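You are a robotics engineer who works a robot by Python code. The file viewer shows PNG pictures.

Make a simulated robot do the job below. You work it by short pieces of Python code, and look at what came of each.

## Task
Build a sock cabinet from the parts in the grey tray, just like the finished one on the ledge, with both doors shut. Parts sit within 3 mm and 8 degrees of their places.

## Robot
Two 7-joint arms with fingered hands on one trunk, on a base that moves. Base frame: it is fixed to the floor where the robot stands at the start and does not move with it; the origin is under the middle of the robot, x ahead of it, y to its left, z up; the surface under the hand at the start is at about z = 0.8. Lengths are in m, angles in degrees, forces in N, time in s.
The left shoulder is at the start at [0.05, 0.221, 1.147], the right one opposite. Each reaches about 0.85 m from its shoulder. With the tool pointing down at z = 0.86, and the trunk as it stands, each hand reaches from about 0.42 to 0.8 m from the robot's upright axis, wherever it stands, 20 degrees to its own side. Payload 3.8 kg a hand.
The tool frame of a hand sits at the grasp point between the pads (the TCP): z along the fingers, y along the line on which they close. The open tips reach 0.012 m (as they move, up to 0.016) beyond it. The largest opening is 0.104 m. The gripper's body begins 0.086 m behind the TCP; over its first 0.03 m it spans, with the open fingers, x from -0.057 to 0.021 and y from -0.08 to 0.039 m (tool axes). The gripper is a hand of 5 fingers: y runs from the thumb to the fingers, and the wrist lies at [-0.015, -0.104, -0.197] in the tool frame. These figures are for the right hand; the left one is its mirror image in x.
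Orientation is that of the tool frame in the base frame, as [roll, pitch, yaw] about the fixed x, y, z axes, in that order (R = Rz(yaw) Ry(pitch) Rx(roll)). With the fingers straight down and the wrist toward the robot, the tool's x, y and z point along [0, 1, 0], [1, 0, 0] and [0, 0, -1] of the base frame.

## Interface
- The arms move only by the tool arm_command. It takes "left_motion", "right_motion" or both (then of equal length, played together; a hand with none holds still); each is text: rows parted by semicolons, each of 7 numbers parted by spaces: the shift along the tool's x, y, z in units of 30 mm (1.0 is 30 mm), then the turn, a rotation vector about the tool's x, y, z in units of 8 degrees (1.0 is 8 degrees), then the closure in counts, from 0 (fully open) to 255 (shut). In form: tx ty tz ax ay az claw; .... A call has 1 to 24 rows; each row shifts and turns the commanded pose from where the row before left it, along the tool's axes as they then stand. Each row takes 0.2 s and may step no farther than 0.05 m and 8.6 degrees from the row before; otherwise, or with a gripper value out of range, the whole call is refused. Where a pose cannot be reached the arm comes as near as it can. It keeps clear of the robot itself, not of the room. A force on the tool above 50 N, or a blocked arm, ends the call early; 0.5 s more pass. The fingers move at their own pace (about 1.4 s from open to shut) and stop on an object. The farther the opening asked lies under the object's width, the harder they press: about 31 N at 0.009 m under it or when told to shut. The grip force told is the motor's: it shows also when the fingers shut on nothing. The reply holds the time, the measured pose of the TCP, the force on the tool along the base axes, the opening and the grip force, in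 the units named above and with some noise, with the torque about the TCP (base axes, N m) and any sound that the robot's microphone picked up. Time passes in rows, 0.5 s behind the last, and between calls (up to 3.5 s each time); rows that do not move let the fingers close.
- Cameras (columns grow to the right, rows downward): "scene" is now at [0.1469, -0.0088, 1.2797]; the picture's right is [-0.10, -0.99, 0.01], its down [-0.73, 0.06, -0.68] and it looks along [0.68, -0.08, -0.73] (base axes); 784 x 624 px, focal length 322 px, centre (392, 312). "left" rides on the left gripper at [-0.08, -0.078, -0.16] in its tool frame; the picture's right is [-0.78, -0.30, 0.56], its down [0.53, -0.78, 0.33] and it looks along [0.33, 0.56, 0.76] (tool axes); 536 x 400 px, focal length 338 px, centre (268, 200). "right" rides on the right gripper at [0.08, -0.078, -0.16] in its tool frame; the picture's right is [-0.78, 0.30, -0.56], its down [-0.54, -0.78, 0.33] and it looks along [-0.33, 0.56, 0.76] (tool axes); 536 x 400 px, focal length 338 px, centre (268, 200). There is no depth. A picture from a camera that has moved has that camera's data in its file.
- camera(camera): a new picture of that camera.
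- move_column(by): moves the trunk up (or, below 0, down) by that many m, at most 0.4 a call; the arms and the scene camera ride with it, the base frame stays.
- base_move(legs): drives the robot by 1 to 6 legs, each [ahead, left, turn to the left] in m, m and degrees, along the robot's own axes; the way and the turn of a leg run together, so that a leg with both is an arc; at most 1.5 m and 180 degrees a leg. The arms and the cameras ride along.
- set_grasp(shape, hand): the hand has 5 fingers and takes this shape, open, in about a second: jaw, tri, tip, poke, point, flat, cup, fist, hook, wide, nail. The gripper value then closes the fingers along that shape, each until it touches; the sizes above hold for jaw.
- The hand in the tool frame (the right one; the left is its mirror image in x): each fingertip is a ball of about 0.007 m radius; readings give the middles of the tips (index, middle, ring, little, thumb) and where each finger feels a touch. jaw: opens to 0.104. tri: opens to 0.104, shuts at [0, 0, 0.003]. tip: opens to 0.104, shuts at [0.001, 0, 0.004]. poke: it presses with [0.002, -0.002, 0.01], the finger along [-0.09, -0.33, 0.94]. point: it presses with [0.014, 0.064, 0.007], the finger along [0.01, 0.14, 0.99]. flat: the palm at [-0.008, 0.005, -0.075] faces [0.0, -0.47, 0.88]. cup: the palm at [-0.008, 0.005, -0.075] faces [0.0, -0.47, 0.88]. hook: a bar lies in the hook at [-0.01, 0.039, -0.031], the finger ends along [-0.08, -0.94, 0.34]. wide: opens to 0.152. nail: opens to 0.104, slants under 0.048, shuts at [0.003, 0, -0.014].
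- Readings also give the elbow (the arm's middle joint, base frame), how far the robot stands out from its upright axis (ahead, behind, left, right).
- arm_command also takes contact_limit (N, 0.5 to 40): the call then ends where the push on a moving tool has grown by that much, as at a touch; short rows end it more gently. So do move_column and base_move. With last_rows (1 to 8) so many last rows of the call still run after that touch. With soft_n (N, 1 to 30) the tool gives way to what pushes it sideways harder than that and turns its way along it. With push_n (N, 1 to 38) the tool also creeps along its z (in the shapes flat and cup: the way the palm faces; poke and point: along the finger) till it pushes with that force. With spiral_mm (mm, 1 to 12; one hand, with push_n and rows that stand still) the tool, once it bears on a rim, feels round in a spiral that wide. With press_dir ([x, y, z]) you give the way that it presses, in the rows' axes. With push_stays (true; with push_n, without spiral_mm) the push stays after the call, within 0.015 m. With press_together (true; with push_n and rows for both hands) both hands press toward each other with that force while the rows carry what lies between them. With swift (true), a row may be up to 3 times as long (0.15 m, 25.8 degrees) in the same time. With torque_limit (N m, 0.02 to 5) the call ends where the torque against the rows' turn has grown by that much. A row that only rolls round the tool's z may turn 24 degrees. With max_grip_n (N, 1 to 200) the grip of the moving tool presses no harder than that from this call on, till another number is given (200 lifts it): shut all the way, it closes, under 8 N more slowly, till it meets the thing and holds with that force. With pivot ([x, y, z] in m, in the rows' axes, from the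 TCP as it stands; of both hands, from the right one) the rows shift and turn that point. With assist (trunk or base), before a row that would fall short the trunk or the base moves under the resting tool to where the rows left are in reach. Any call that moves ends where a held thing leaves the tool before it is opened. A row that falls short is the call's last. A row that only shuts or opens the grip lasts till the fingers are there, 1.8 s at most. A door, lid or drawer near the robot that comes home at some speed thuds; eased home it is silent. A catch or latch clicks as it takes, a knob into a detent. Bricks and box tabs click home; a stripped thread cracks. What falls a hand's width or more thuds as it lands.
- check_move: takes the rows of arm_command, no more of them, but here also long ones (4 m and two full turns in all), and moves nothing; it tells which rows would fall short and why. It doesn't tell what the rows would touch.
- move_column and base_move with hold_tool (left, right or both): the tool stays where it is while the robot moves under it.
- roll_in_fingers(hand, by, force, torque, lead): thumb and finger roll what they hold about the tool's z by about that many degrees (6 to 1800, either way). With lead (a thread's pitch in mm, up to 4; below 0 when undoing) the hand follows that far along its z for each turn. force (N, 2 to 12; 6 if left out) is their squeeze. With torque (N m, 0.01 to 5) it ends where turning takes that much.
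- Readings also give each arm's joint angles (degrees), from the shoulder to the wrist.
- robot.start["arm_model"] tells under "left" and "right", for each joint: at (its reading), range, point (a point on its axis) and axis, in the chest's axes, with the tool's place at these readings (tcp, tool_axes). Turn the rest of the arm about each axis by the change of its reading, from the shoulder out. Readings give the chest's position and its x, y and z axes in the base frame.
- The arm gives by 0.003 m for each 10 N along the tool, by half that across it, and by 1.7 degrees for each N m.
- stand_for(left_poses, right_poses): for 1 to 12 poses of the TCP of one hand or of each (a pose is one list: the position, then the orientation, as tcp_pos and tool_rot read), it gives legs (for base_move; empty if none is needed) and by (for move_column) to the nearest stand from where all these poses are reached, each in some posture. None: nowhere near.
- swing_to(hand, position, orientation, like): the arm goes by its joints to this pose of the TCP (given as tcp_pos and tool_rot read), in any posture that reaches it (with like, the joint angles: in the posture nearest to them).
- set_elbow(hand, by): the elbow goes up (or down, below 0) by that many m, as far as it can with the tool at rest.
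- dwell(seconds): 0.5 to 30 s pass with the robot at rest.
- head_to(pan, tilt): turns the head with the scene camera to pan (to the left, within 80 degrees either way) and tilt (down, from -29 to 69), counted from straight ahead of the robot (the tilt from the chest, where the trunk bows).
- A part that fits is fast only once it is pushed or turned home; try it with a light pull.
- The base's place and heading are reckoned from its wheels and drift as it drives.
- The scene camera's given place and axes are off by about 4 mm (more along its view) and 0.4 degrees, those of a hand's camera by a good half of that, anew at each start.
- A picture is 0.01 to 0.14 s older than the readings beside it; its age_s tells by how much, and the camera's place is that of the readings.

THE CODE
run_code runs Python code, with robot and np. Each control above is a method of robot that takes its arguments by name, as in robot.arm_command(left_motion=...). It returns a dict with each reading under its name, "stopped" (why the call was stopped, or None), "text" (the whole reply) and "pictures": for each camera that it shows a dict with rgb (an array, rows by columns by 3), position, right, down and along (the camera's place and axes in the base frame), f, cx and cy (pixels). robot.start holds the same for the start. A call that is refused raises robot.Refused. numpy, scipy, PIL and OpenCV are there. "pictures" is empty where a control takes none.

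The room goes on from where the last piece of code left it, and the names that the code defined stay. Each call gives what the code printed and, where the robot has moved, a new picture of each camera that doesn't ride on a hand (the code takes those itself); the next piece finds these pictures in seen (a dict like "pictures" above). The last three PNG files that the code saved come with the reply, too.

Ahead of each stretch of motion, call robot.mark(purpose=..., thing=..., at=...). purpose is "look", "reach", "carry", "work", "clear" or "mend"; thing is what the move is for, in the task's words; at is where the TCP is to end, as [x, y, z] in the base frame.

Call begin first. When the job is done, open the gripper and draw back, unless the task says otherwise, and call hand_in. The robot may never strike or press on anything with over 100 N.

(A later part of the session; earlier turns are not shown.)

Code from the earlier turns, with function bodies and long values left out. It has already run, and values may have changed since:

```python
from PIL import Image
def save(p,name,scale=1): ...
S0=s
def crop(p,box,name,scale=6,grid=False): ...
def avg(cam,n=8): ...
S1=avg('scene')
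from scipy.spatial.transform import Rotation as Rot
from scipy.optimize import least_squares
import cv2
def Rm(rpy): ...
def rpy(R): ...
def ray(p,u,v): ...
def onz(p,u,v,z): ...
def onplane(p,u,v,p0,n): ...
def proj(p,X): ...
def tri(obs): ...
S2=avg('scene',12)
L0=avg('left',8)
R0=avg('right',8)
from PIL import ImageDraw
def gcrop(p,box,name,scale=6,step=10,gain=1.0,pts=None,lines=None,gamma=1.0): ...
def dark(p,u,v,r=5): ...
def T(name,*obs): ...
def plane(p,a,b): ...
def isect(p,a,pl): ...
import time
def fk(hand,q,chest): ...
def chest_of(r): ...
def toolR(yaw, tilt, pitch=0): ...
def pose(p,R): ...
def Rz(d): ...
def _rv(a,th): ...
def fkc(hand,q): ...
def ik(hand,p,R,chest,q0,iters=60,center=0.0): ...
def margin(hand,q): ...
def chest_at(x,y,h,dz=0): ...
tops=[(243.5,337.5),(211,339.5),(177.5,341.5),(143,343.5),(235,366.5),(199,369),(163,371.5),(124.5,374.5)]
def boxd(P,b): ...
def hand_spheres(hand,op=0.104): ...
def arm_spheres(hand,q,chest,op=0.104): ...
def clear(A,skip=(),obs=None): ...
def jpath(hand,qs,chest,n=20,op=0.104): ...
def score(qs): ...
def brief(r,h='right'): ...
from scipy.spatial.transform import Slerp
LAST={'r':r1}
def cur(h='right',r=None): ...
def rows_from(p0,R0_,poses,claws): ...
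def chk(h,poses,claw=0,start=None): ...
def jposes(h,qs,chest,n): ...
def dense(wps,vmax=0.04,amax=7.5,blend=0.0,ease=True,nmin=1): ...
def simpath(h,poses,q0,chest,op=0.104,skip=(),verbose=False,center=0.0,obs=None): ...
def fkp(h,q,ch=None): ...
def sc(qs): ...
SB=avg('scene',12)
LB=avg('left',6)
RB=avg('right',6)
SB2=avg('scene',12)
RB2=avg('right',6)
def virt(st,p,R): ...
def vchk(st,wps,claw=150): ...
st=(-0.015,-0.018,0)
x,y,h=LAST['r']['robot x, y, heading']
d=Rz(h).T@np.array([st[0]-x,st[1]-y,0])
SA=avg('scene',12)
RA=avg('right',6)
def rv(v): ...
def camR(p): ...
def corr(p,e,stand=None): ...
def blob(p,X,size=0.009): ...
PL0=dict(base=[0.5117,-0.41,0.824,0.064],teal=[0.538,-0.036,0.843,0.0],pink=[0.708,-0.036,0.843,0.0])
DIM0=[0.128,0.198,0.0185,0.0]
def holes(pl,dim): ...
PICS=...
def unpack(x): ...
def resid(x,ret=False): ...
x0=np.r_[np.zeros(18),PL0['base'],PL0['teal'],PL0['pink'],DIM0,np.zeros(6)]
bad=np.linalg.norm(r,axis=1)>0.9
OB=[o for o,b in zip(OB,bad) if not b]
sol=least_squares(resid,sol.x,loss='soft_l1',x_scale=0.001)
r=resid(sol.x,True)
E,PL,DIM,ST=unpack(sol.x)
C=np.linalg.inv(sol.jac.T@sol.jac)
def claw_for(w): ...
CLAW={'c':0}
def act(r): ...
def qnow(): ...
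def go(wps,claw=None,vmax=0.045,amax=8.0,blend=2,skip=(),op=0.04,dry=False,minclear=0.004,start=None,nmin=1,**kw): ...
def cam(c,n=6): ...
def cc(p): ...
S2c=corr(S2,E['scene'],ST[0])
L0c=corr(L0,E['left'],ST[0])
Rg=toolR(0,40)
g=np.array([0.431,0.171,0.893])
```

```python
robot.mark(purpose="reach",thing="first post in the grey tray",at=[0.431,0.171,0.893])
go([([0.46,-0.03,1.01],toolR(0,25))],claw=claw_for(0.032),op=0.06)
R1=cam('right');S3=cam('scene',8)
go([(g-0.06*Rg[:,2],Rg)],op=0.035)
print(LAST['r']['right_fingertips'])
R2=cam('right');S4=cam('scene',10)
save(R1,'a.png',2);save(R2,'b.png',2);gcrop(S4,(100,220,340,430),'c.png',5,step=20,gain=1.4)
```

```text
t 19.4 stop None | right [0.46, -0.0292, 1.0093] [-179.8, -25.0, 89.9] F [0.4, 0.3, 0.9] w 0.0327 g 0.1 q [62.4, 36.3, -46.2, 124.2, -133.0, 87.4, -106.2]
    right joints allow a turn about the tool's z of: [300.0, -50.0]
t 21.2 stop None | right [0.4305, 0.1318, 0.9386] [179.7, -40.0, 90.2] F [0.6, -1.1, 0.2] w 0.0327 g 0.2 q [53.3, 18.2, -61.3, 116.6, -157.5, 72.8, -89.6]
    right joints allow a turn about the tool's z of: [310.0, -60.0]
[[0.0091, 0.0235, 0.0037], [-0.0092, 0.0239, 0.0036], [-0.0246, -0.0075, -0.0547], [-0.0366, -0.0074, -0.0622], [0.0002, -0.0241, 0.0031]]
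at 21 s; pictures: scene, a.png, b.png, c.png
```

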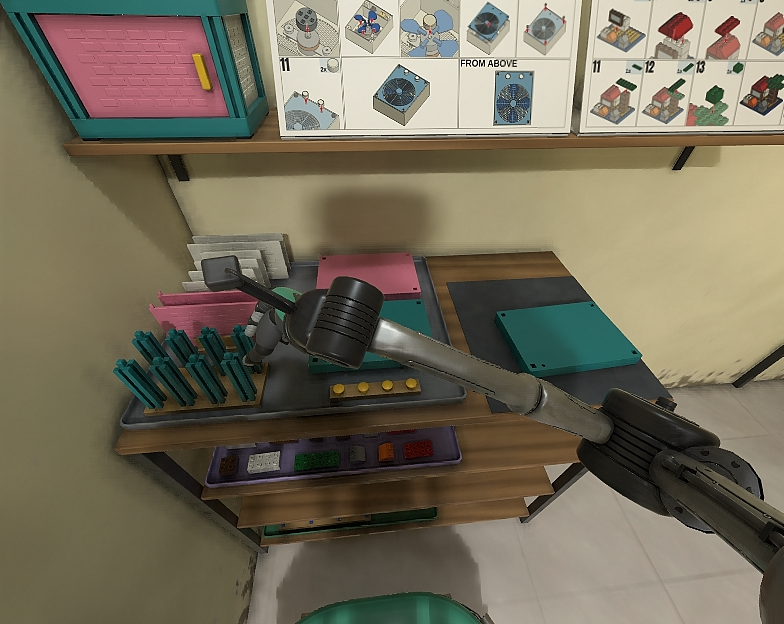

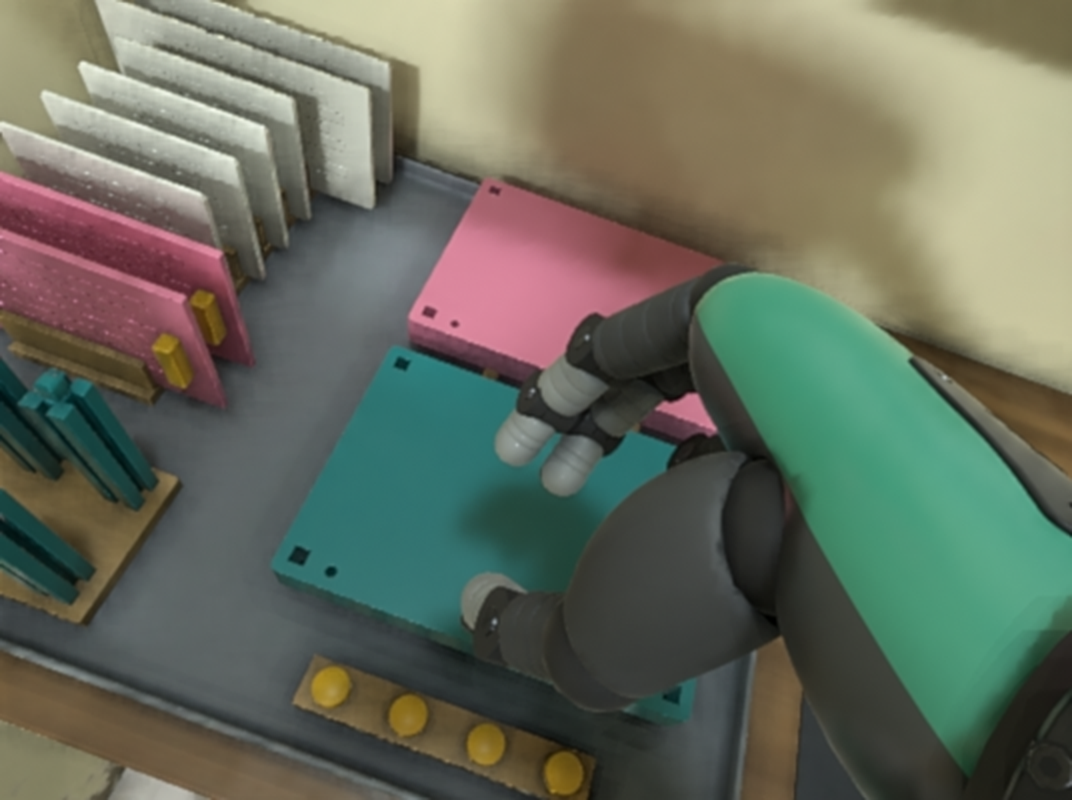

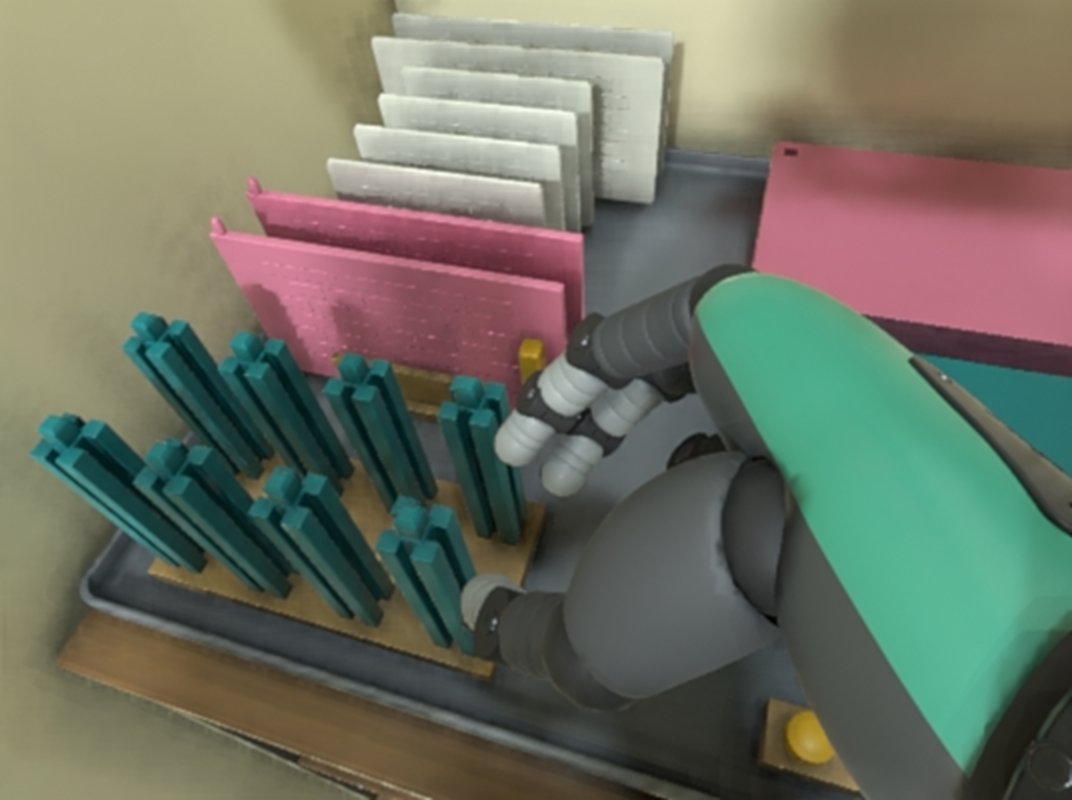

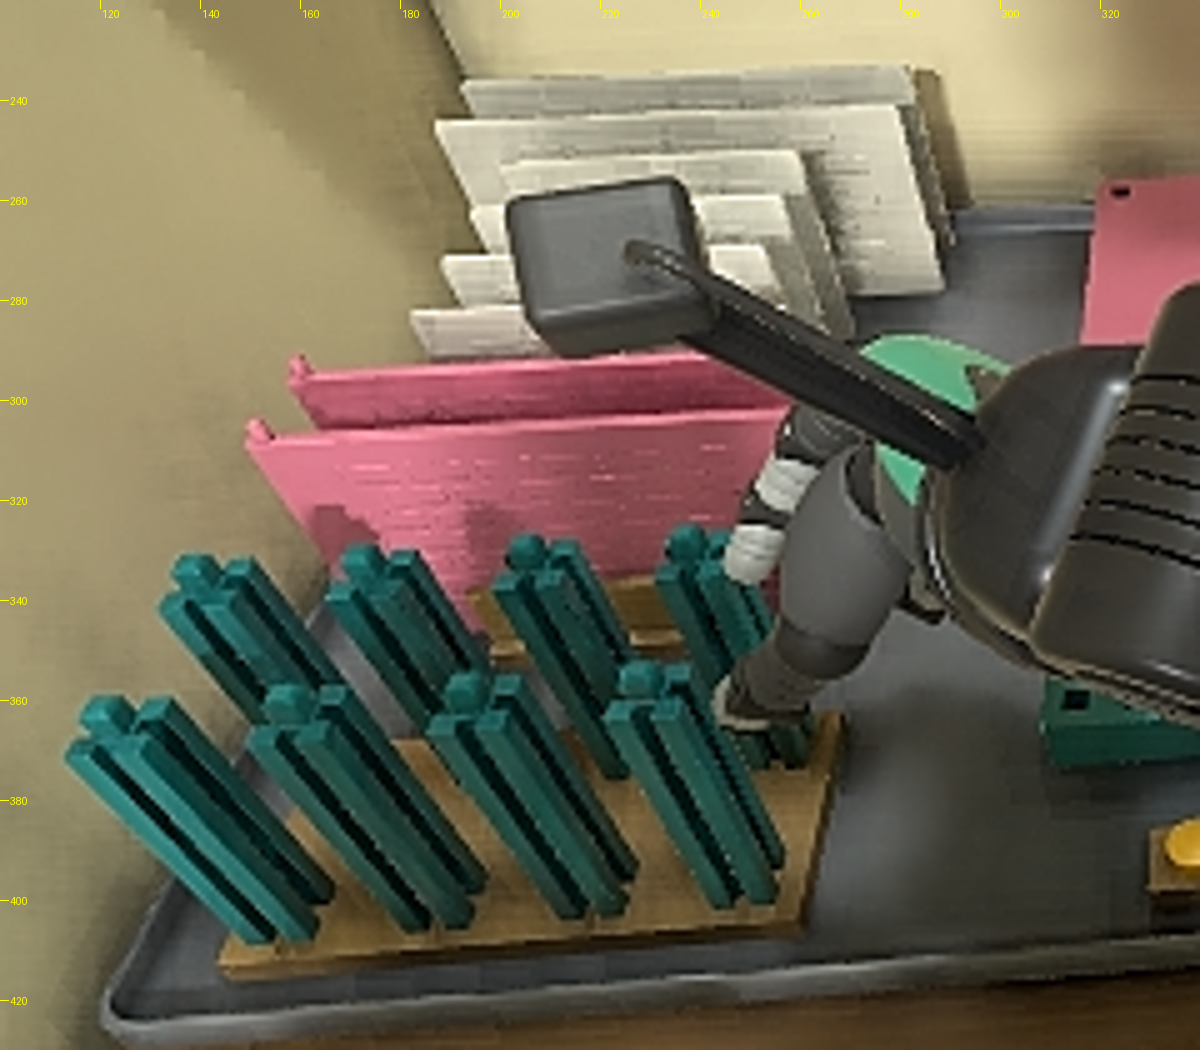

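```python
def tool_of(p):
    rd=p['read'];return np.array(rd['right_tcp_pos']),Rm(rd['right_tool_rot'])
P,R=tool_of(R2);tips=P+np.array(R2['read']['right_fingertips'])@R.T
gcrop(cc(R2),(110,170,310,340),'a.png',7,gain=1.5,pts=tips)
gcrop(L0,(405,335,500,400),'b.png',12,gain=1.5)
gcrop(R2,(95,80,305,200),'c.png',7,gain=1.0)
for p in (R1,R2):
    P,R=tool_of(p);print(R.T@(p['position']-P),R.T@camR(p))
```

```text
[ 0.08   -0.0789 -0.1606] [[-0.7739 -0.5369 -0.3358]
 [ 0.296  -0.7755  0.5577]
 [-0.5599  0.3322  0.759 ]]
[ 0.0817 -0.0787 -0.161 ] [[-0.7759 -0.5349 -0.3345]
 [ 0.2958 -0.7767  0.5561]
 [-0.5573  0.3325  0.7608]]
at 21 s; pictures: a.png, b.png, c.png
```

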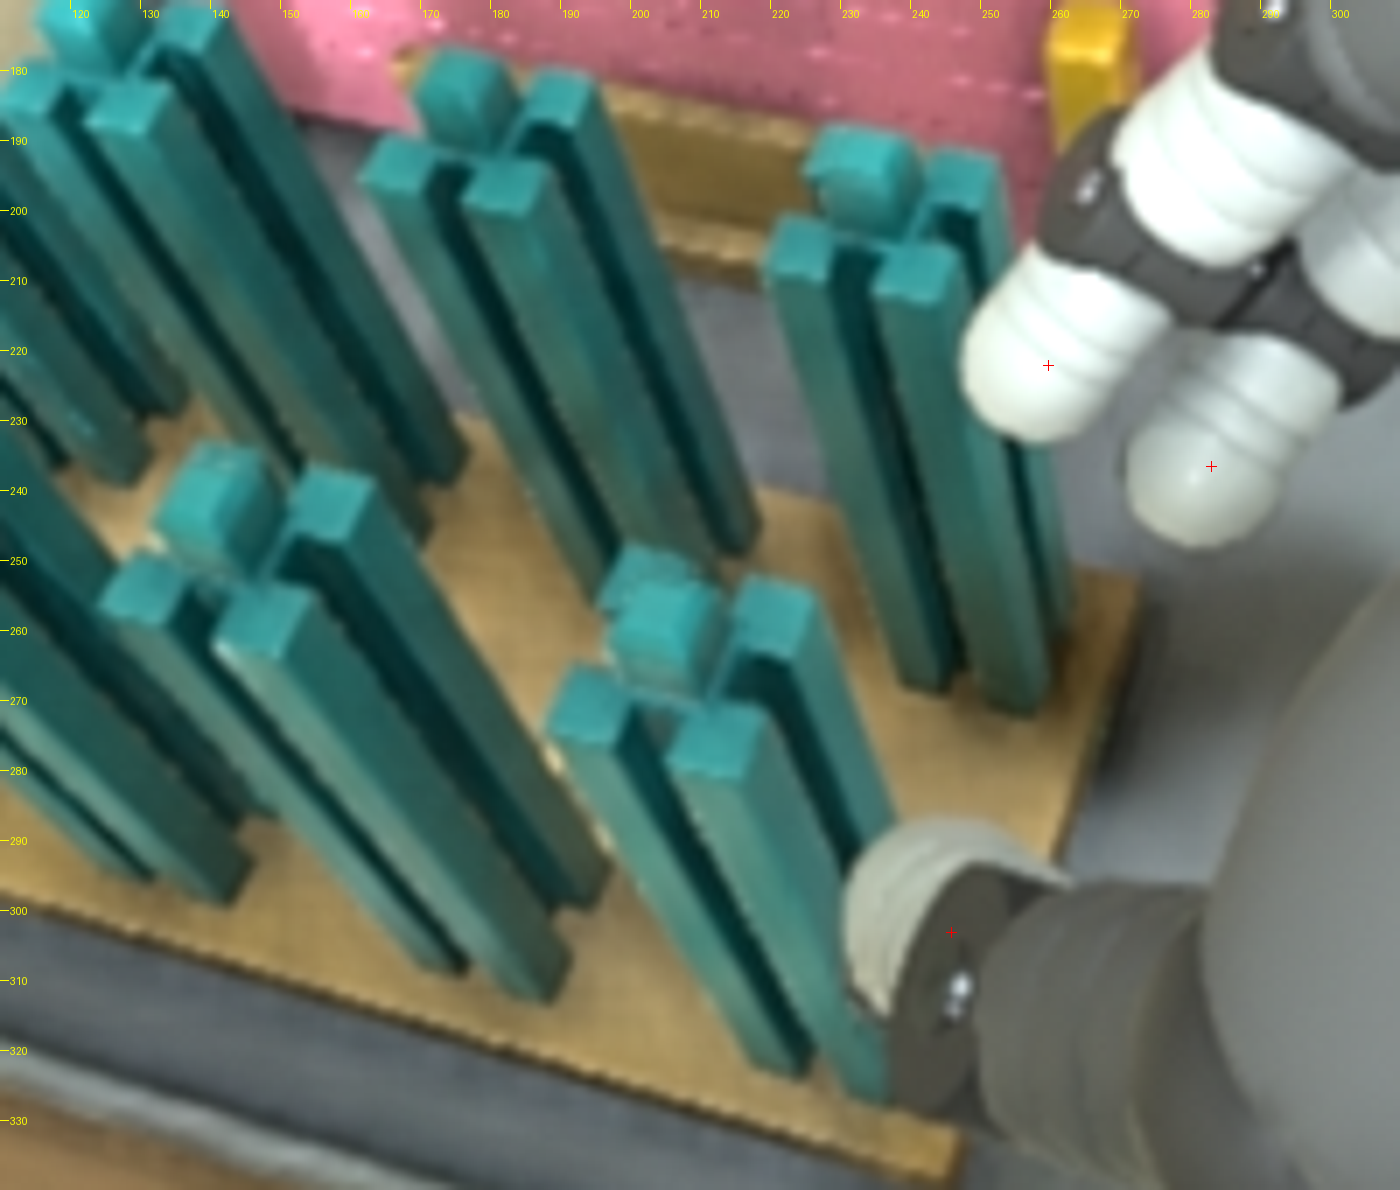

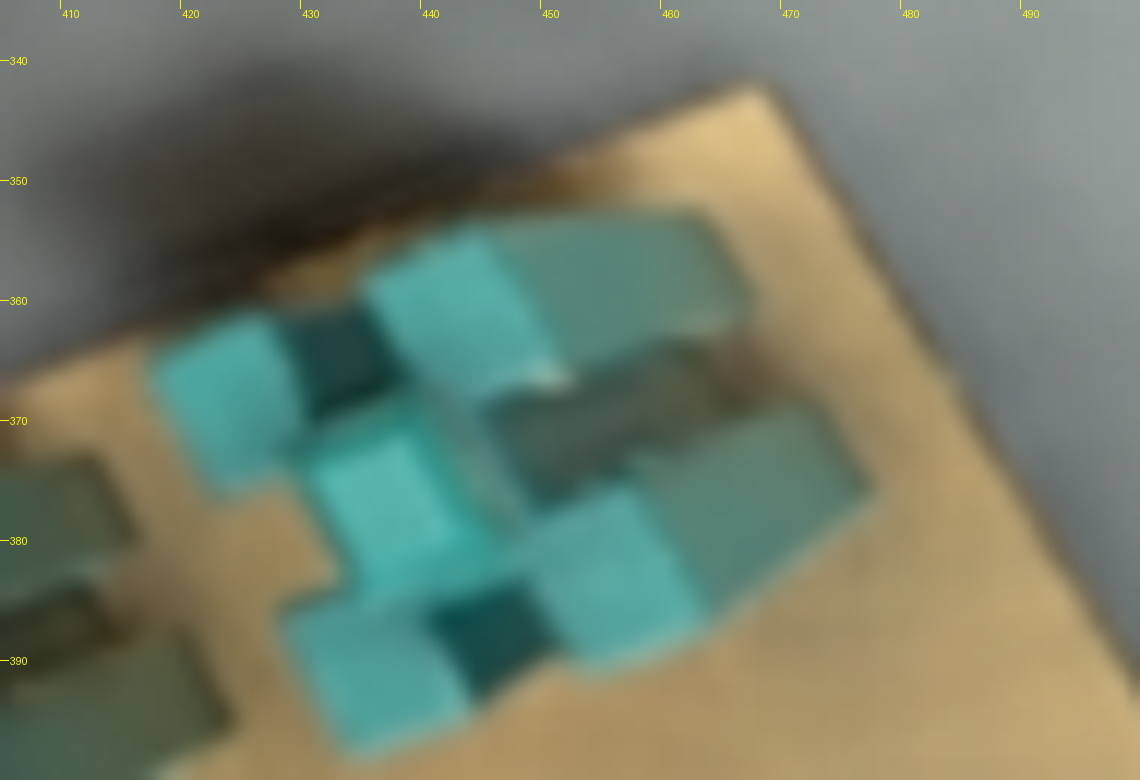

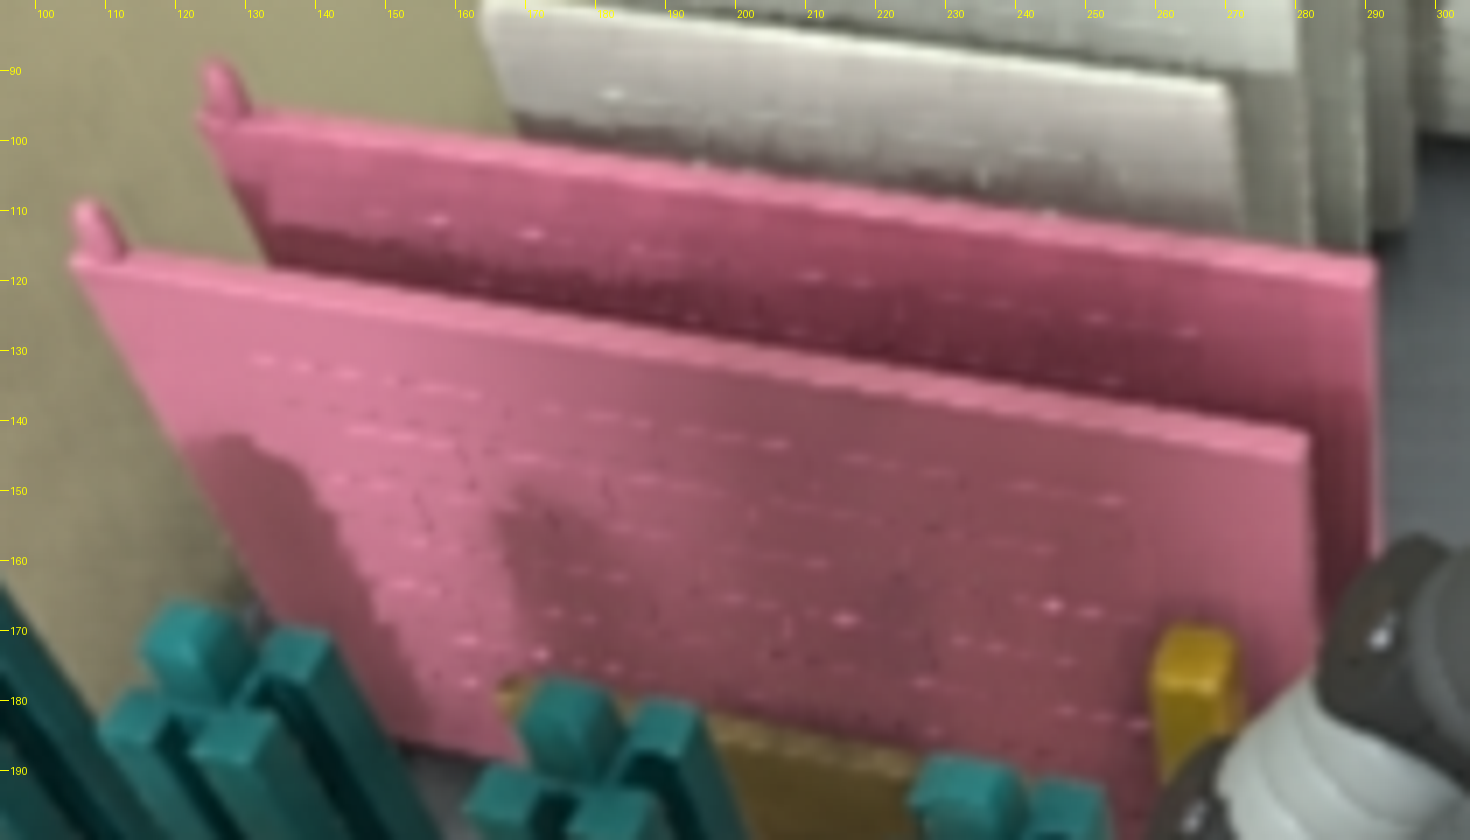

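```python
for i in range(4):
    o=robot.camera(camera='right');p=o['pictures']['right'];print(o.get('time_s'),o.get('right_tcp_pos'),o.get('right_tool_rot'),p['position'],p['along'],o.get('right_ft_force'))
print(o.keys())
```

```text
None None None [0.3511 0.0909 1.1141] [ 0.5592  0.2329 -0.7956] None
None None None [0.3511 0.0909 1.1141] [ 0.5592  0.2329 -0.7956] None
None None None [0.3511 0.0909 1.1141] [ 0.5592  0.2329 -0.7956] None
None None None [0.3511 0.0909 1.1141] [ 0.5592  0.2329 -0.7956] None
dict_keys(['stopped', 'text', 'taken', 'pictures'])
at 21 s; pictures: none, as the robot has not moved
```

```python
r=act(robot.dwell(seconds=0.5));p=robot.camera(camera='right')['pictures']['right'];P,R=cur()
print(p['position'],p['along']);print(R.T@(p['position']-P),R.T@camR(p))
P,R=np.array([0.5011,-0.2068,1.0892]),Rm([180,0,90]);print(R.T@(R0['position']-P),R.T@camR(R0))
P,R=np.array([0.5025,-0.4539,1.0892]),Rm([180,0,90.1]);print(R.T@(RB2['position']-P),R.T@camR(RB2))
P,R=np.array([0.4818,-0.2176,1.089]),Rm([180,-0.1,90.3]);print(R.T@(RA['position']-P),R.T@camR(RA))
print(r['chest position'],r['chest axes'],S4['position'],SA['position'])
```

```text
t 21.7 stop None | right [0.4306, 0.1316, 0.9387] [179.7, -40.0, 90.2] F [0.5, -0.3, -0.5] w 0.0327 g 0.0 q [53.3, 18.3, -61.3, 116.6, -157.5, 72.8, -89.7]
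    right_mean force: [0.13, 0.37, -0.13]
[0.3511 0.0908 1.1142] [ 0.5596  0.2328 -0.7953]
[ 0.0818 -0.0788 -0.1609] [[-0.7757 -0.5353 -0.3344]
 [ 0.2959 -0.7764  0.5565]
 [-0.5575  0.3327  0.7606]]
[ 0.0809 -0.0785 -0.1599] [[-0.7758 -0.5346 -0.3351]
 [ 0.2963 -0.7775  0.5547]
 [-0.5571  0.3311  0.7616]]
[ 0.0818 -0.0785 -0.1596] [[-0.7755 -0.5359 -0.3338]
 [ 0.2969 -0.7762  0.5562]
 [-0.5571  0.3322  0.7611]]
[ 0.08   -0.0779 -0.1592] [[-0.7759 -0.5343 -0.3355]
 [ 0.2956 -0.7776  0.5549]
 [-0.5574  0.3314  0.7613]]
[-0.0082, -0.0139, 1.1514] [[0.9898, 0.005, -0.1422], [-0.0051, 1.0, 0.0], [0.1422, 0.0007, 0.9898]] [ 0.1289 -0.0223  1.2824] [ 0.1289 -0.0223  1.2824]
at 22 s; pictures: scene
```

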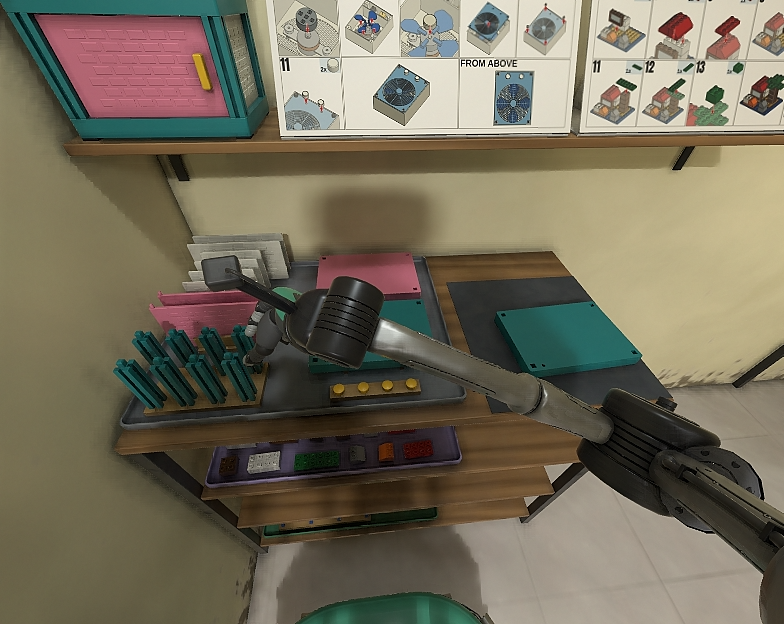

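```python
from scipy.ndimage import map_coordinates
MT=np.array([0.0807,-0.0784,-0.1600]);MR=camR(dict(right=[-0.7756,0.2962,-0.5574],down=[-0.5351,-0.7768,0.3318],along=[-0.3348,0.5558,0.7609]))
def tp(p):
    R=camR(p)@MR.T;return np.array(p['position'])-R@MT,R
def cur(h='right',r=None):
    if h=='right' and r is None: return tp(robot.camera(camera='right')['pictures']['right'])
    r=r or LAST['r'];return np.array(r[h+'_tcp_pos']),Rm(r[h+'_tool_rot'])
def box_edges(c,h):
    c=np.array(c,float);h=np.array(h,float);out=[]
    for ax in range(3):
        o=[i for i in range(3) if i!=ax]
        for s1 in(-1,1):
            for s2 in(-1,1):
                a=c.copy();a[o[0]]+=s1*h[o[0]];a[o[1]]+=s2*h[o[1]];b=a.copy();a[ax]-=h[ax];b[ax]+=h[ax];out.append((a,b))
    return out
def hidden(Xl,ol,boxes,eps=0.00025):
    d=ol-Xl;L=np.linalg.norm(d,axis=1,keepdims=True);d=d/L;hid=np.zeros(len(Xl),bool);dd=np.where(np.abs(d)<1e-9,1e-9,d)
    for c,h in boxes:
        c=np.array(c);h=np.array(h)-eps;t1=(c-h-Xl)/dd;t2=(c+h-Xl)/dd
        tn=np.minimum(t1,t2).max(1);tf=np.maximum(t1,t2).min(1);hid|=(tn<tf)&(tf>0)&(tn<L[:,0])
    return hid
def post_model(w=0.021,gw=0.006,H=0.100,core=0.009,peg=0.008,pl=0.009):
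    # origin: centre of the top shoulder, z up
    rb=(w-gw)/4;boxes=[([sx*(gw/2+rb),sy*(gw/2+rb),-H/2],[rb,rb,H/2]) for sx in(-1,1) for sy in(-1,1)]
    edges=[e for b in boxes for e in box_edges(*b)]
    boxes+=[([0,0,-H/2],[core/2,core/2,H/2]),([0,0,-H/2],[peg/2+0.0005,peg/2+0.0005,H/2+pl+0.0005])]
    return dict(boxes=boxes,edges=edges)
def smooth(p):
    if '_sm' not in p: p['_sm']=np.sqrt(np.clip(cv2.GaussianBlur(np.asarray(p['rgb']).astype(np.float32),(0,0),0.6),0,None))*16
    return p['_sm']
def samp(a,uv):
    return np.stack([map_coordinates(a[:,:,k],[uv[...,1]-0.5,uv[...,0]-0.5],order=1,mode='nearest') for k in range(3)],-1)
def is_teal(c): return (c[...,1]>1.12*c[...,0])&(c[...,2]>1.05*c[...,0])
def is_pink(c): return (c[...,0]>1.12*c[...,1])&(c[...,2]>0.98*c[...,1])
def sph_hidden(X,o,S):
    if S is None or len(S)==0: return np.zeros(len(X),bool)
    d=X-o;L=np.linalg.norm(d,axis=1);d=d/L[:,None];c=S[:,:3]-o;t=d@c.T
    dist2=(c**2).sum(1)[None]-t**2
    return ((dist2<S[None,:,3]**2)&(t>0)&(t<L[:,None]+S[None,:,3]*0.5)).any(1)
def measure(p,m,t,R,w,others=(),color=None,step=1.5,gmin=4):
    a=smooth(p);Hh,W=a.shape[:2];o=np.array(p['position']);ei=[];ts=[]
    Eg=np.array(m['edges']);A=t+Eg[:,0]@R.T;B=t+Eg[:,1]@R.T;ua=proj(p,A);ub=proj(p,B)
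    for i in range(len(Eg)):
        L=np.linalg.norm(ub[i]-ua[i]);n=int(min(L,600)/step)
        if L<4: continue
        s=np.linspace(1.5/L,1-1.5/L,max(n,1));ei+=[i]*len(s);ts+=list(s)
    if not ei: return None
    ei=np.array(ei);ts=np.array(ts);Xl=Eg[ei,0]+(Eg[ei,1]-Eg[ei,0])*ts[:,None];X=t+Xl@R.T
    ok=~hidden(Xl,R.T@(o-t),m['boxes'])
    for m2,t2,R2_ in others: ok&=~hidden((X-t2)@R2_,R2_.T@(o-t2),m2['boxes'],eps=-0.001)
    ok&=~sph_hidden(X,o,p.get('occ'))
    uv=proj(p,X);ok&=(uv[:,0]>4)&(uv[:,0]<W-4)&(uv[:,1]>4)&(uv[:,1]<Hh-4)&((X-o)@p['along']>0.03)
    if p.get('mask') is not None: ok&=~p['mask'][np.clip(uv[:,1].astype(int),0,Hh-1),np.clip(uv[:,0].astype(int),0,W-1)]
    ei,ts,uv=ei[ok],ts[ok],uv[ok]
    if len(ei)==0: return None
    d=ub[ei]-ua[ei];d/=np.linalg.norm(d,axis=1,keepdims=True);nrm=np.c_[-d[:,1],d[:,0]]
    s=np.arange(-w-1,w+1.01,0.25)
    prof=sum(samp(a,uv[:,None]+s[None,:,None]*nrm[:,None]+k*d[:,None]) for k in(-1,0,1))/3
    g=np.linalg.norm(prof[:,4:]-prof[:,:-4],axis=2);s2=s[2:-2]
    pk=np.zeros_like(g,bool);pk[:,1:-1]=(g[:,1:-1]>=g[:,:-2])&(g[:,1:-1]>g[:,2:])
    sc=np.where(pk,g,0)*np.exp(-0.5*(s2/(0.8*w))**2);j=sc.argmax(1);ii=np.arange(len(j));good=sc[ii,j]>0;j=np.clip(j,1,len(s2)-2)
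    ws=np.exp(-0.5*((s2[None]-s2[j][:,None])/0.5)**2)*g**2
    den=g[ii,j-1]-2*g[ii,j]+g[ii,j+1];off=s2[j]+0.25*np.clip(0.5*(g[ii,j-1]-g[ii,j+1])/np.where(den<-1e-6,den,-1e-6),-1,1)
    good&=g[ii,j]>gmin;q=uv+off[:,None]*nrm
    if color is not None: good&=color(samp(a,q+1.5*nrm))|color(samp(a,q-1.5*nrm))
    wt=np.sqrt(np.clip(g[ii,j]/25,0,1))
    return dict(ei=ei[good],ts=ts[good],q=q[good],n=nrm[good],w=wt[good],uv=uv,tot=len(ei))
def fit(build,x0,pics,ws=(3,2,1.5,1.5),prior=None,color=None,others=None,sig=0.5,gmin=4,show=None):
    """build(x)->list of (model,t,R) or function of (x,pic); returns x"""
    x=np.array(x0,float);xp=x.copy()
    for w in ws:
        Ms=[]
        for p in pics:
            objs=build(x,p)
            for k,(m,t,R) in enumerate(objs):
                oth=[ob for i,ob in enumerate(objs) if i!=k]+list(others or [])
                M=measure(p,m,t,R,w,oth,m.get('color',color),gmin=gmin)
                if M is not None and len(M['ei']): Ms.append((p,k,M))
        def res(x):
            out=[];cache={}
            for p,k,M in Ms:
                if id(p) not in cache: cache[id(p)]=build(x,p)
                m,t,R=cache[id(p)][k];Eg=np.array(m['edges']);Xl=Eg[M['ei'],0]+(Eg[M['ei'],1]-Eg[M['ei'],0])*M['ts'][:,None]
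                out.append(((proj(p,t+Xl@R.T)-M['q'])*M['n']).sum(1)*M['w']/sig)
            return np.concatenate(out)
        def full(x):
            r=res(x);r=np.sign(r)*np.sqrt(np.log1p(r*r))*0.4
            return r if prior is None else np.r_[r,(x-xp)/np.array(prior)]
        s=least_squares(full,x,x_scale=0.001,max_nfev=25);x=s.x
    r=res(x)*sig
    try: sd=np.sqrt(np.diag(np.linalg.inv(s.jac.T@s.jac)))
    except Exception: sd=None
    info=dict(n=len(r),tot=sum(M['tot'] for _,_,M in Ms),med=round(float(np.median(np.abs(r))),2),sd=sd,Ms=Ms)
    return x,info
def overlay(p,objs,name,box=None,scale=None,gain=1.3,pad=14,others=(),pts=None,Ms=None):
    uvs=[]
    for k,(m,t,R) in enumerate(objs):
        M=measure(dict(p,occ=None,mask=None),m,t,R,1.5,[ob for i,ob in enumerate(objs) if i!=k]+list(others),step=1.0)
        if M is not None: uvs.append(M['uv'])
    uv=np.concatenate(uvs);Hh,W=p['rgb'].shape[:2]
    if box is None: box=(max(0,int(uv[:,0].min()-pad)),max(0,int(uv[:,1].min()-pad)),min(W,int(uv[:,0].max()+pad)),min(Hh,int(uv[:,1].max()+pad)))
    scale=scale or min(10,1000/max(box[2]-box[0],box[3]-box[1]))
    im=gcrop(p,box,None,scale,step=20,gain=gain,pts=pts);d=ImageDraw.Draw(im)
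    for u,v in uv:
        x=(u-box[0])*scale;y=(v-box[1])*scale;d.rectangle([x-0.5,y-0.5,x+0.5,y+0.5],fill=(255,0,0))
    for pp,k,M in (Ms or []):
        if pp is p:
            for u,v in M['q']:
                x=(u-box[0])*scale;y=(v-box[1])*scale;d.point([x,y],fill=(255,255,0))
    if name: im.save(name)
    return im
def side(ims,name):
    W=sum(i.width for i in ims);Hh=max(i.height for i in ims);o=Image.new('RGB',(W,Hh));x=0
    for i in ims:o.paste(i,(x,0));x+=i.width
    o.save(name)
# ball fit of the finger tips in the hand camera
def ballfit(p,uv0,r0,angs):
    a=smooth(p);c=np.array([*uv0,r0],float)
    for it in range(3):
        d=np.c_[np.cos(np.radians(angs)),np.sin(np.radians(angs))];s=np.arange(-3,3.01,0.25)
        prof=samp(a,c[None,None,:2]+(c[2]+s)[None,:,None]*d[:,None]);g=np.linalg.norm(prof[:,4:]-prof[:,:-4],axis=2)
        q=c[:2]+(c[2]+s[2:-2][g.argmax(1)])[:,None]*d
        c=least_squares(lambda c:np.linalg.norm(q-c[:2],axis=1)-c[2],c,loss='soft_l1',f_scale=0.3).x
    return c
for p in (R1,R2):
    P,R=tp(p);tips=P+np.array(p['read']['right_fingertips'])@R.T
    for j in (0,1):
        u=proj(cc(p),tips[j])[0];c=ballfit(p,u,11.3,np.arange(50,215,6));print(j,u,proj(p,tips[j])[0],c,'r mm',c[2]*np.dot(tips[j]-p['position'],p['along'])/p['f'])
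t0=time.time()
grid=[[x,y] for x in(0.4297,0.4825) for y in (0.1717,0.2183,0.2645,0.312)]
def b_all(x,p):
    m=post_model(x[0],x[1],x[2]);return [(m,np.array([x[4+2*i],x[5+2*i],x[3]]),np.eye(3)) for i in range(8)]
def handocc(p,op,grow=0.002,shape='tri'):
    P,R=tp(p);S=hand_spheres('right',op);return np.c_[P+S[:,:3]@R.T,S[:,3]+grow]
occ2=handocc(R2,0.033)[:-2]
pics=[dict(cc(R2),occ=occ2[:25]),cc(R1),cc(SA),S2c,L0c]
x,info=fit(b_all,np.r_[0.021,0.006,0.1,0.9135,np.ravel(grid)],pics,color=is_teal,ws=(3,2,1.5))
print(x[:4],x[4:].reshape(-1,2),info['n'],info['med'],time.time()-t0)
overlay(pics[0],b_all(x,0),'a.png',gain=1.5);overlay(pics[2],b_all(x,0),'b.png',gain=1.6)
```

```text
0 [259.1145 221.121 ] [258.8854 222.203 ] [258.656  221.7433  11.3926] r mm 0.006923521386324171
1 [282.6662 235.7187] [282.0963 236.6326] [281.5325 237.5587  10.6368] r mm 0.006661884101321461
0 [259.1145 221.121 ] [258.8637 222.2027] [257.9981 222.0475  11.0097] r mm 0.006690751610915924
1 [282.6662 235.7187] [282.0739 236.6319] [281.5383 237.5702  10.6518] r mm 0.00667114780938675
[0.0195 0.0045 0.0991 0.9144] [[0.4305 0.1715]
 [0.4297 0.218 ]
 [0.4297 0.2651]
 [0.4297 0.3123]
 [0.4838 0.1717]
 [0.4839 0.2192]
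 [0.4829 0.2655]
 [0.4829 0.3126]] 6446 0.21 8.728424072265625
at 22 s; pictures: a.png, b.png
```

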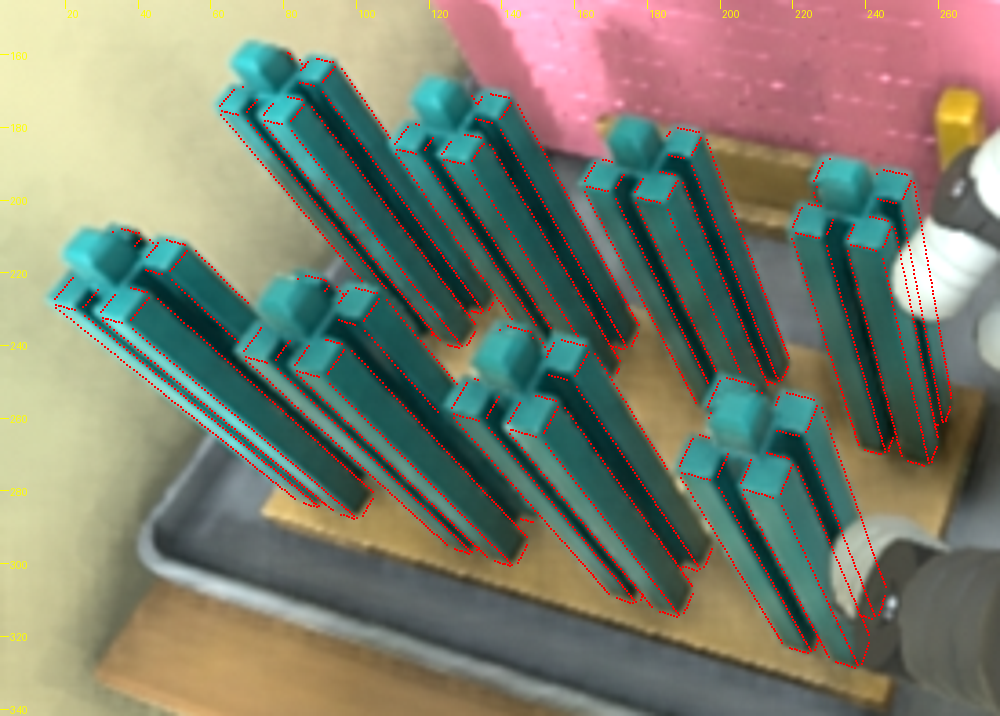

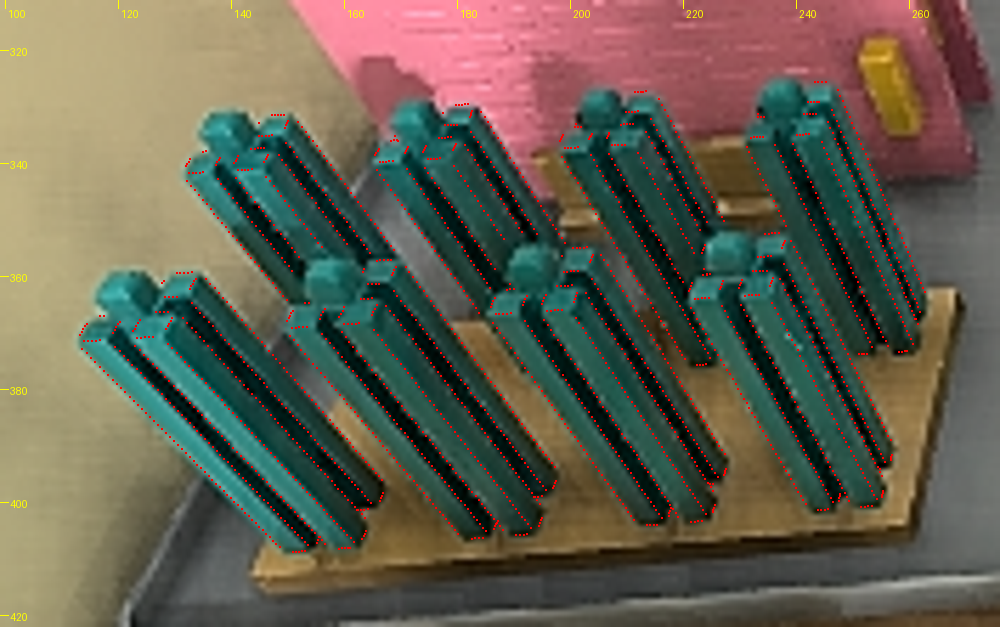

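```python
PICS+= [('right',2,R1),('right',2,R2),('scene',2,S3)]
def redetect():
    global OB
    OB=[]
    for i,(c,s_,p) in enumerate(PICS):
        q=corr(p,E[c],ST[s_])
        for k in PL:
            for j,X in enumerate(holes(PL[k],DIM)):
                uv=blob(q,X,0.009 if j<4 else 0.006)
                if uv is not None and np.linalg.norm(proj(q,X)[0]-uv)<(2.5 if c!='scene' else 0.9): OB.append((i,k,j,uv))
redetect();OB=[o for o in OB if o[:3]!=(11,'base',4)];print(len(OB),[o[:3] for o in OB if o[0] in(12,13)])
TIPOBS=[(R2,np.array(R2['read']['right_fingertips'][0]),(258.2,221.9)),(R2,np.array(R2['read']['right_fingertips'][1]),(281.5,237.55))]
postpics=[('right',2,dict(R2,occ=occ2[:25])),('right',2,R1),('scene',2,SA),('scene',0,S2),('scene',1,SB2),('left',0,L0)]
xp=x.copy();xa=np.r_[sol.x,xp]
for it in range(3):
    E,PL,DIM,ST=unpack(xa);objs=b_all(xa[40:],0);Ms=[]
    for c,s_,p in postpics:
        q=corr(p,E[c],ST[s_]);q['_sm']=smooth(p)
        for k,(m,t,R) in enumerate(objs):
            M=measure(q,m,t,R,1.5,[o for i,o in enumerate(objs) if i!=k],is_teal,step=3)
            if M is not None and len(M['ei']): Ms.append((c,s_,p,k,M))
    def full(xa):
        E,PL,DIM,ST=unpack(xa);objs=b_all(xa[40:],0);Eg=np.array(objs[0][0]['edges']);out=[];cache={}
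        for c,s_,p,k,M in Ms:
            if id(p) not in cache: cache[id(p)]=corr(p,E[c],ST[s_])
            X=objs[k][1]+Eg[M['ei'],0]+(Eg[M['ei'],1]-Eg[M['ei'],0])*M['ts'][:,None]
            out.append(((proj(cache[id(p)],X)-M['q'])*M['n']).sum(1)*M['w']/0.5)
        r=np.concatenate(out);r=np.sign(r)*np.sqrt(np.log1p(r*r))*0.5
        tr=[(proj(corr(p,E['right']),tp(p)[0]+tp(p)[1]@t)[0]-uv)/0.5 for p,t,uv in TIPOBS]
        return np.r_[resid(xa[:40]),np.ravel(tr),r]
    s=least_squares(full,xa,x_scale=0.001,max_nfev=10);xa=s.x
E,PL,DIM,ST=unpack(xa);print(E,PL,DIM,ST,xa[40:44],xa[44:].reshape(-1,2),sep='\n')
print('hole rms',resid(xa[:40],True).std(0));n=len(resid(xa[:40]));print('tips',full(xa)[n:n+4]*0.5)
print(np.sqrt(np.diag(np.linalg.inv(s.jac.T@s.jac)))[:34])
POSTS=xa[44:].reshape(-1,2).copy();ZP=xa[43]
```

```text
127 [(12, 'teal', 0), (12, 'teal', 1), (12, 'teal', 2), (12, 'teal', 4), (12, 'pink', 0), (12, 'pink', 2), (12, 'pink', 4), (13, 'pink', 2)]
{'scene': array([ 0.0022, -0.0008,  0.0004,  0.001 , -0.0021, -0.0038]), 'right': array([ 0.0017,  0.0001,  0.0039, -0.0016, -0.0044,  0.0032]), 'left': array([-0.0027, -0.0002, -0.0023,  0.0028,  0.0001,  0.0015])}
{'base': array([ 0.512 , -0.4038,  0.8291,  0.07  ]), 'teal': array([ 0.5388, -0.033 ,  0.8433,  0.0024]), 'pink': array([ 0.7103, -0.0324,  0.8433,  0.0017])}
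[ 0.1277  0.1976  0.0181 -0.0018]
{2: array([0., 0., 0.]), 0: array([-0.0004,  0.0022,  0.0033]), 1: array([-0.0005,  0.0014,  0.0011])}
[0.0195 0.0046 0.0987 0.9154]
[[0.4311 0.171 ]
 [0.4309 0.218 ]
 [0.4308 0.2651]
 [0.4306 0.3122]
 [0.4841 0.1711]
 [0.484  0.2181]
 [0.4838 0.2652]
 [0.4836 0.3123]]
hole rms [0.2383 0.1865]
tips [-0.7553  0.0482 -0.2695 -0.9771]
[0.0004 0.0005 0.0003 0.0006 0.0005 0.0003 0.0002 0.0003 0.0006 0.0008 0.0008 0.0005 0.0005 0.0006 0.0008 0.0014 0.0014 0.001  0.0005 0.0008 0.0011 0.0008
 0.0006 0.0003 0.0011 0.0006 0.0009 0.0003 0.0011 0.0007 0.0002 0.0003 0.0001 0.0001]
at 22 s; pictures: none, as the robot has not moved
```

```python
def proj(p,X):
    X=np.atleast_2d(X)-np.array(p['position']);z=X@np.array(p['along'])
    a=(X@np.array(p['right']))/z;b=(X@np.array(p['down']))/z;k=1+p.get('k1',0)*np.minimum(a*a+b*b,3)
    return np.stack([p['cx']+p['f']*a*k,p['cy']+p['f']*b*k],1)
_corr0=corr
def corr(p,e,stand=None):
    q=_corr0(p,e,stand)
    if len(e)>6: q['f']=p['f']*(1+e[6]);q['k1']=e[7]
    return q
_un0=unpack
EX={'v':np.zeros(6)}
def unpack(x):
    E,PL,dim,ST=_un0(x);v=EX['v']
    return {c:np.r_[E[c],v[2*i:2*i+2]] for i,c in enumerate(('scene','right','left'))},PL,dim,ST
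def full2(y):
    EX['v']=y[-6:];return np.r_[full(y[:-6]),y[-6:]/0.02]
s2=least_squares(full2,np.r_[xa,np.zeros(6)],x_scale=0.001,max_nfev=10);y=s2.x;full2(y)
print(s.cost,s2.cost);E2,PL2,DIM2,ST2=unpack(y);print(E2,PL2,DIM2,ST2,y[40:44],sep='\n')
print('hole rms',resid(y[:40],True).std(0));print('tips',full(y[:-6])[n:n+4]*0.5)
print(np.sqrt(np.diag(np.linalg.inv(s2.jac.T@s2.jac)))[-6:])
rr=resid(y[:40],True)
for i in range(len(PICS)):
    k=[j for j,o in enumerate(OB) if o[0]==i]
    if k: print(i,PICS[i][0],len(k),rr[k].mean(0).round(2),rr[k].std(0).round(2))
```

```text
225.4306186502223 224.4647087309681
{'scene': array([ 0.0022, -0.0009, -0.0002,  0.001 , -0.002 , -0.0038,  0.0009,  0.    ]), 'right': array([ 0.0016,  0.0001,  0.0041, -0.0018, -0.004 ,  0.0032, -0.    , -0.0016]), 'left': array([-0.0027, -0.0001, -0.0024,  0.0029,  0.0004,  0.0013,  0.0004, -0.0016])}
{'base': array([ 0.512 , -0.4038,  0.8292,  0.07  ]), 'teal': array([ 0.5388, -0.0331,  0.8434,  0.0022]), 'pink': array([ 0.7102, -0.0325,  0.8434,  0.0018])}
[ 0.1277  0.1976  0.0181 -0.0018]
{2: array([0., 0., 0.]), 0: array([-0.0004,  0.0022,  0.0032]), 1: array([-0.0005,  0.0014,  0.0011])}
[0.0195 0.0046 0.0987 0.9155]
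hole rms [0.2383 0.1855]
tips [ 0.1118  0.1601 -0.0243  0.0716]
[0.0015 0.0006 0.0017 0.0015 0.0022 0.0027]
0 scene 15 [0.05 0.02] [0.15 0.1 ]
1 scene 14 [0.01 0.04] [0.16 0.15]
2 scene 4 [0.12 0.01] [0.06 0.18]
3 left 4 [0.01 0.26] [0.14 0.04]
4 right 6 [ 0.42 -0.2 ] [0.1  0.07]
5 scene 15 [-0.09  0.06] [0.11 0.1 ]
6 scene 15 [-0.08  0.07] [0.15 0.11]
7 left 7 [ 0.01 -0.2 ] [0.11 0.17]
8 right 3 [-0.38 -0.07] [0.18 0.08]
9 right 3 [0.33 0.28] [0.06 0.04]
10 scene 14 [ 0.07 -0.08] [0.16 0.1 ]
11 right 6 [-0.02  0.08] [0.3  0.23]
12 right 7 [-0.47 -0.06] [0.12 0.29]
13 right 1 [0.66 0.68] [0. 0.]
14 scene 13 [ 0.11 -0.1 ] [0.17 0.13]
at 22 s; pictures: none, as the robot has not moved
```

```python
EX['v']=np.zeros(6);E,PL,DIM,ST=unpack(xa)
q=cc(R2);P,R=tp(R2)
for nme,uv in dict(dip=(272,204),pip=(299,176),mcp=(362,148),pipout=(291,158),dipout=(261,191),th_ip=(250,311),th_mcp=(300,325)).items():
    X=onplane(q,*uv,P+R@[0.009 if nme[:2]!='th' else 0.0,0,0],R[:,0]);print(nme,R.T@(X-P))
PM=post_model(0.0196,0.0047,0.0995)
def fit_rack_post(p,i,others_idx):
    q=cc(p);q['occ']=handocc(p,p['read']['right_grip_width'])[:25]
    oth=[(PM,np.r_[POSTS[j],ZP],np.eye(3)) for j in others_idx if j!=i]
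    x,info=fit(lambda x,p:[(PM,np.array([x[0],x[1],ZP]),rv([0,0,x[2]]))],[*POSTS[i],0],[q],color=is_teal,others=oth,ws=(2.5,1.5,1.5))
    return x,info
for i in (0,4): x,info=fit_rack_post(R2,i,range(8));print(x,info['n'],info['med'],info['sd'])
```

```text
dip [ 0.009   0.0329 -0.0068]
pip [ 0.009   0.0441 -0.0278]
mcp [ 0.009   0.0359 -0.0753]
pipout [ 0.009   0.0692 -0.0097]
dipout [0.009  0.054  0.0174]
th_ip [ 0.     -0.0286 -0.0066]
th_mcp [ 0.     -0.0379 -0.0499]
[ 0.4312  0.1711 -0.0029] 249 0.27 [0.0001 0.0002 0.0156]
[0.4843 0.1713 0.0041] 257 0.14 [0.0002 0.0002 0.0167]
at 22 s; pictures: none, as the robot has not moved
```

```python
def dense(wps,vmax=0.04,amax=7.5,blend=0.0,ease=True,nmin=1):
    P=[];Q=[]
    for wa,wb in zip(wps[:-1],wps[1:]):
        a=np.array(wa[0],float);b=np.array(wb[0],float);Ra,Rb=wa[1],wb[1];v=wb[2] if len(wb)>2 else vmax
        ang=np.degrees(np.linalg.norm(Rot.from_matrix(Ra.T@Rb).as_rotvec()))
        n=max(1,int(np.ceil(20*max(np.linalg.norm(b-a)/v,ang/amax))))
        sl=Slerp([0,1],Rot.from_matrix(np.array([Ra,Rb])));ts=np.arange(n)/n;P+=list(a+(b-a)*ts[:,None]);Q+=list(sl(ts).as_quat())
    P.append(np.array(wps[-1][0],float));Q.append(Rot.from_matrix(wps[-1][1]).as_quat());P=np.array(P);Q=np.array(Q)
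    for i in range(1,len(Q)):
        if Q[i]@Q[i-1]<0:Q[i]*=-1
    k=int(20*max(blend,1.0 if ease else 0))
    if k>1:
        f=lambda A:np.stack([np.convolve(np.r_[[A[0,j]]*(k-1),A[:,j],[A[-1,j]]*(k-1)],np.ones(k)/k,'valid') for j in range(A.shape[1])],1)
        P=f(P);Q=f(Q)
    n=max(nmin,int(np.ceil((len(P)-1)/20-0.05)));idx=np.linspace(0,len(P)-1,n+1)[1:];ii=np.arange(len(P))
    Pn=np.stack([np.interp(idx,ii,P[:,j]) for j in range(3)],1);Qn=np.stack([np.interp(idx,ii,Q[:,j]) for j in range(4)],1)
    out=[(p,Rot.from_quat(q).as_matrix()) for p,q in zip(Pn,Qn)];out[-1]=(np.array(wps[-1][0],float),wps[-1][1]);return out
GD=0.021
def post_grasp(xy,Rg): return np.array([xy[0]+0.0002,xy[1],ZP-GD])-0.0035*Rg[:,2]
Rg=toolR(0,40);g=post_grasp((0.4842,0.1712),Rg)
robot.mark(purpose="reach",thing="first post in the grey tray",at=[float(v) for v in g])
go([(g-0.052*Rg[:,2],Rg,0.03),(g,Rg,0.015)],claw=claw_for(0.0295),skip=('posts','rack'),blend=1.2)
R3=cam('right');S5=cam('scene',8);print(tp(R3)[0]-g,rpy(tp(R3)[1]),R3['read']['right_fingertips'])
x,info=fit_rack_post(R3,4,range(8));print(x,info['n'],info['med'],info['sd'])
P,R=tp(R3);print('post axis in tool',R.T@(np.array([x[0],x[1],ZP-GD])-P))
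side([overlay(cc(R3),[(PM,np.array([x[0],x[1],ZP]),np.eye(3))],None,pad=50,scale=4.5),gcrop(S5,(200,290,300,390),None,7,gain=1.4)],'a.png')
```

```text
t 23.5 stop None | right [0.4855, 0.1675, 0.8964] [-179.8, -40.1, 89.9] F [0.2, 0.5, 0.4] w 0.028 g 0.0 q [58.8, 12.6, -67.0, 98.3, -156.3, 61.1, -89.5]
    right joints allow a turn about the tool's z of: [130.0, -160.0]
[ 0.0006 -0.0009 -0.0017] [-179.6891  -40.0247   89.8334] [[0.0082, 0.0211, 0.0038], [-0.0089, 0.0213, 0.0036], [-0.0246, -0.0075, -0.0547], [-0.0366, -0.0074, -0.0622], [0.0005, -0.0222, 0.0035]]
[0.4831 0.1701 0.0058] 211 0.22 [0.0001 0.0001 0.0103]
post axis in tool [ 0.001  -0.0019  0.0021]
at 24 s; pictures: scene, a.png
```

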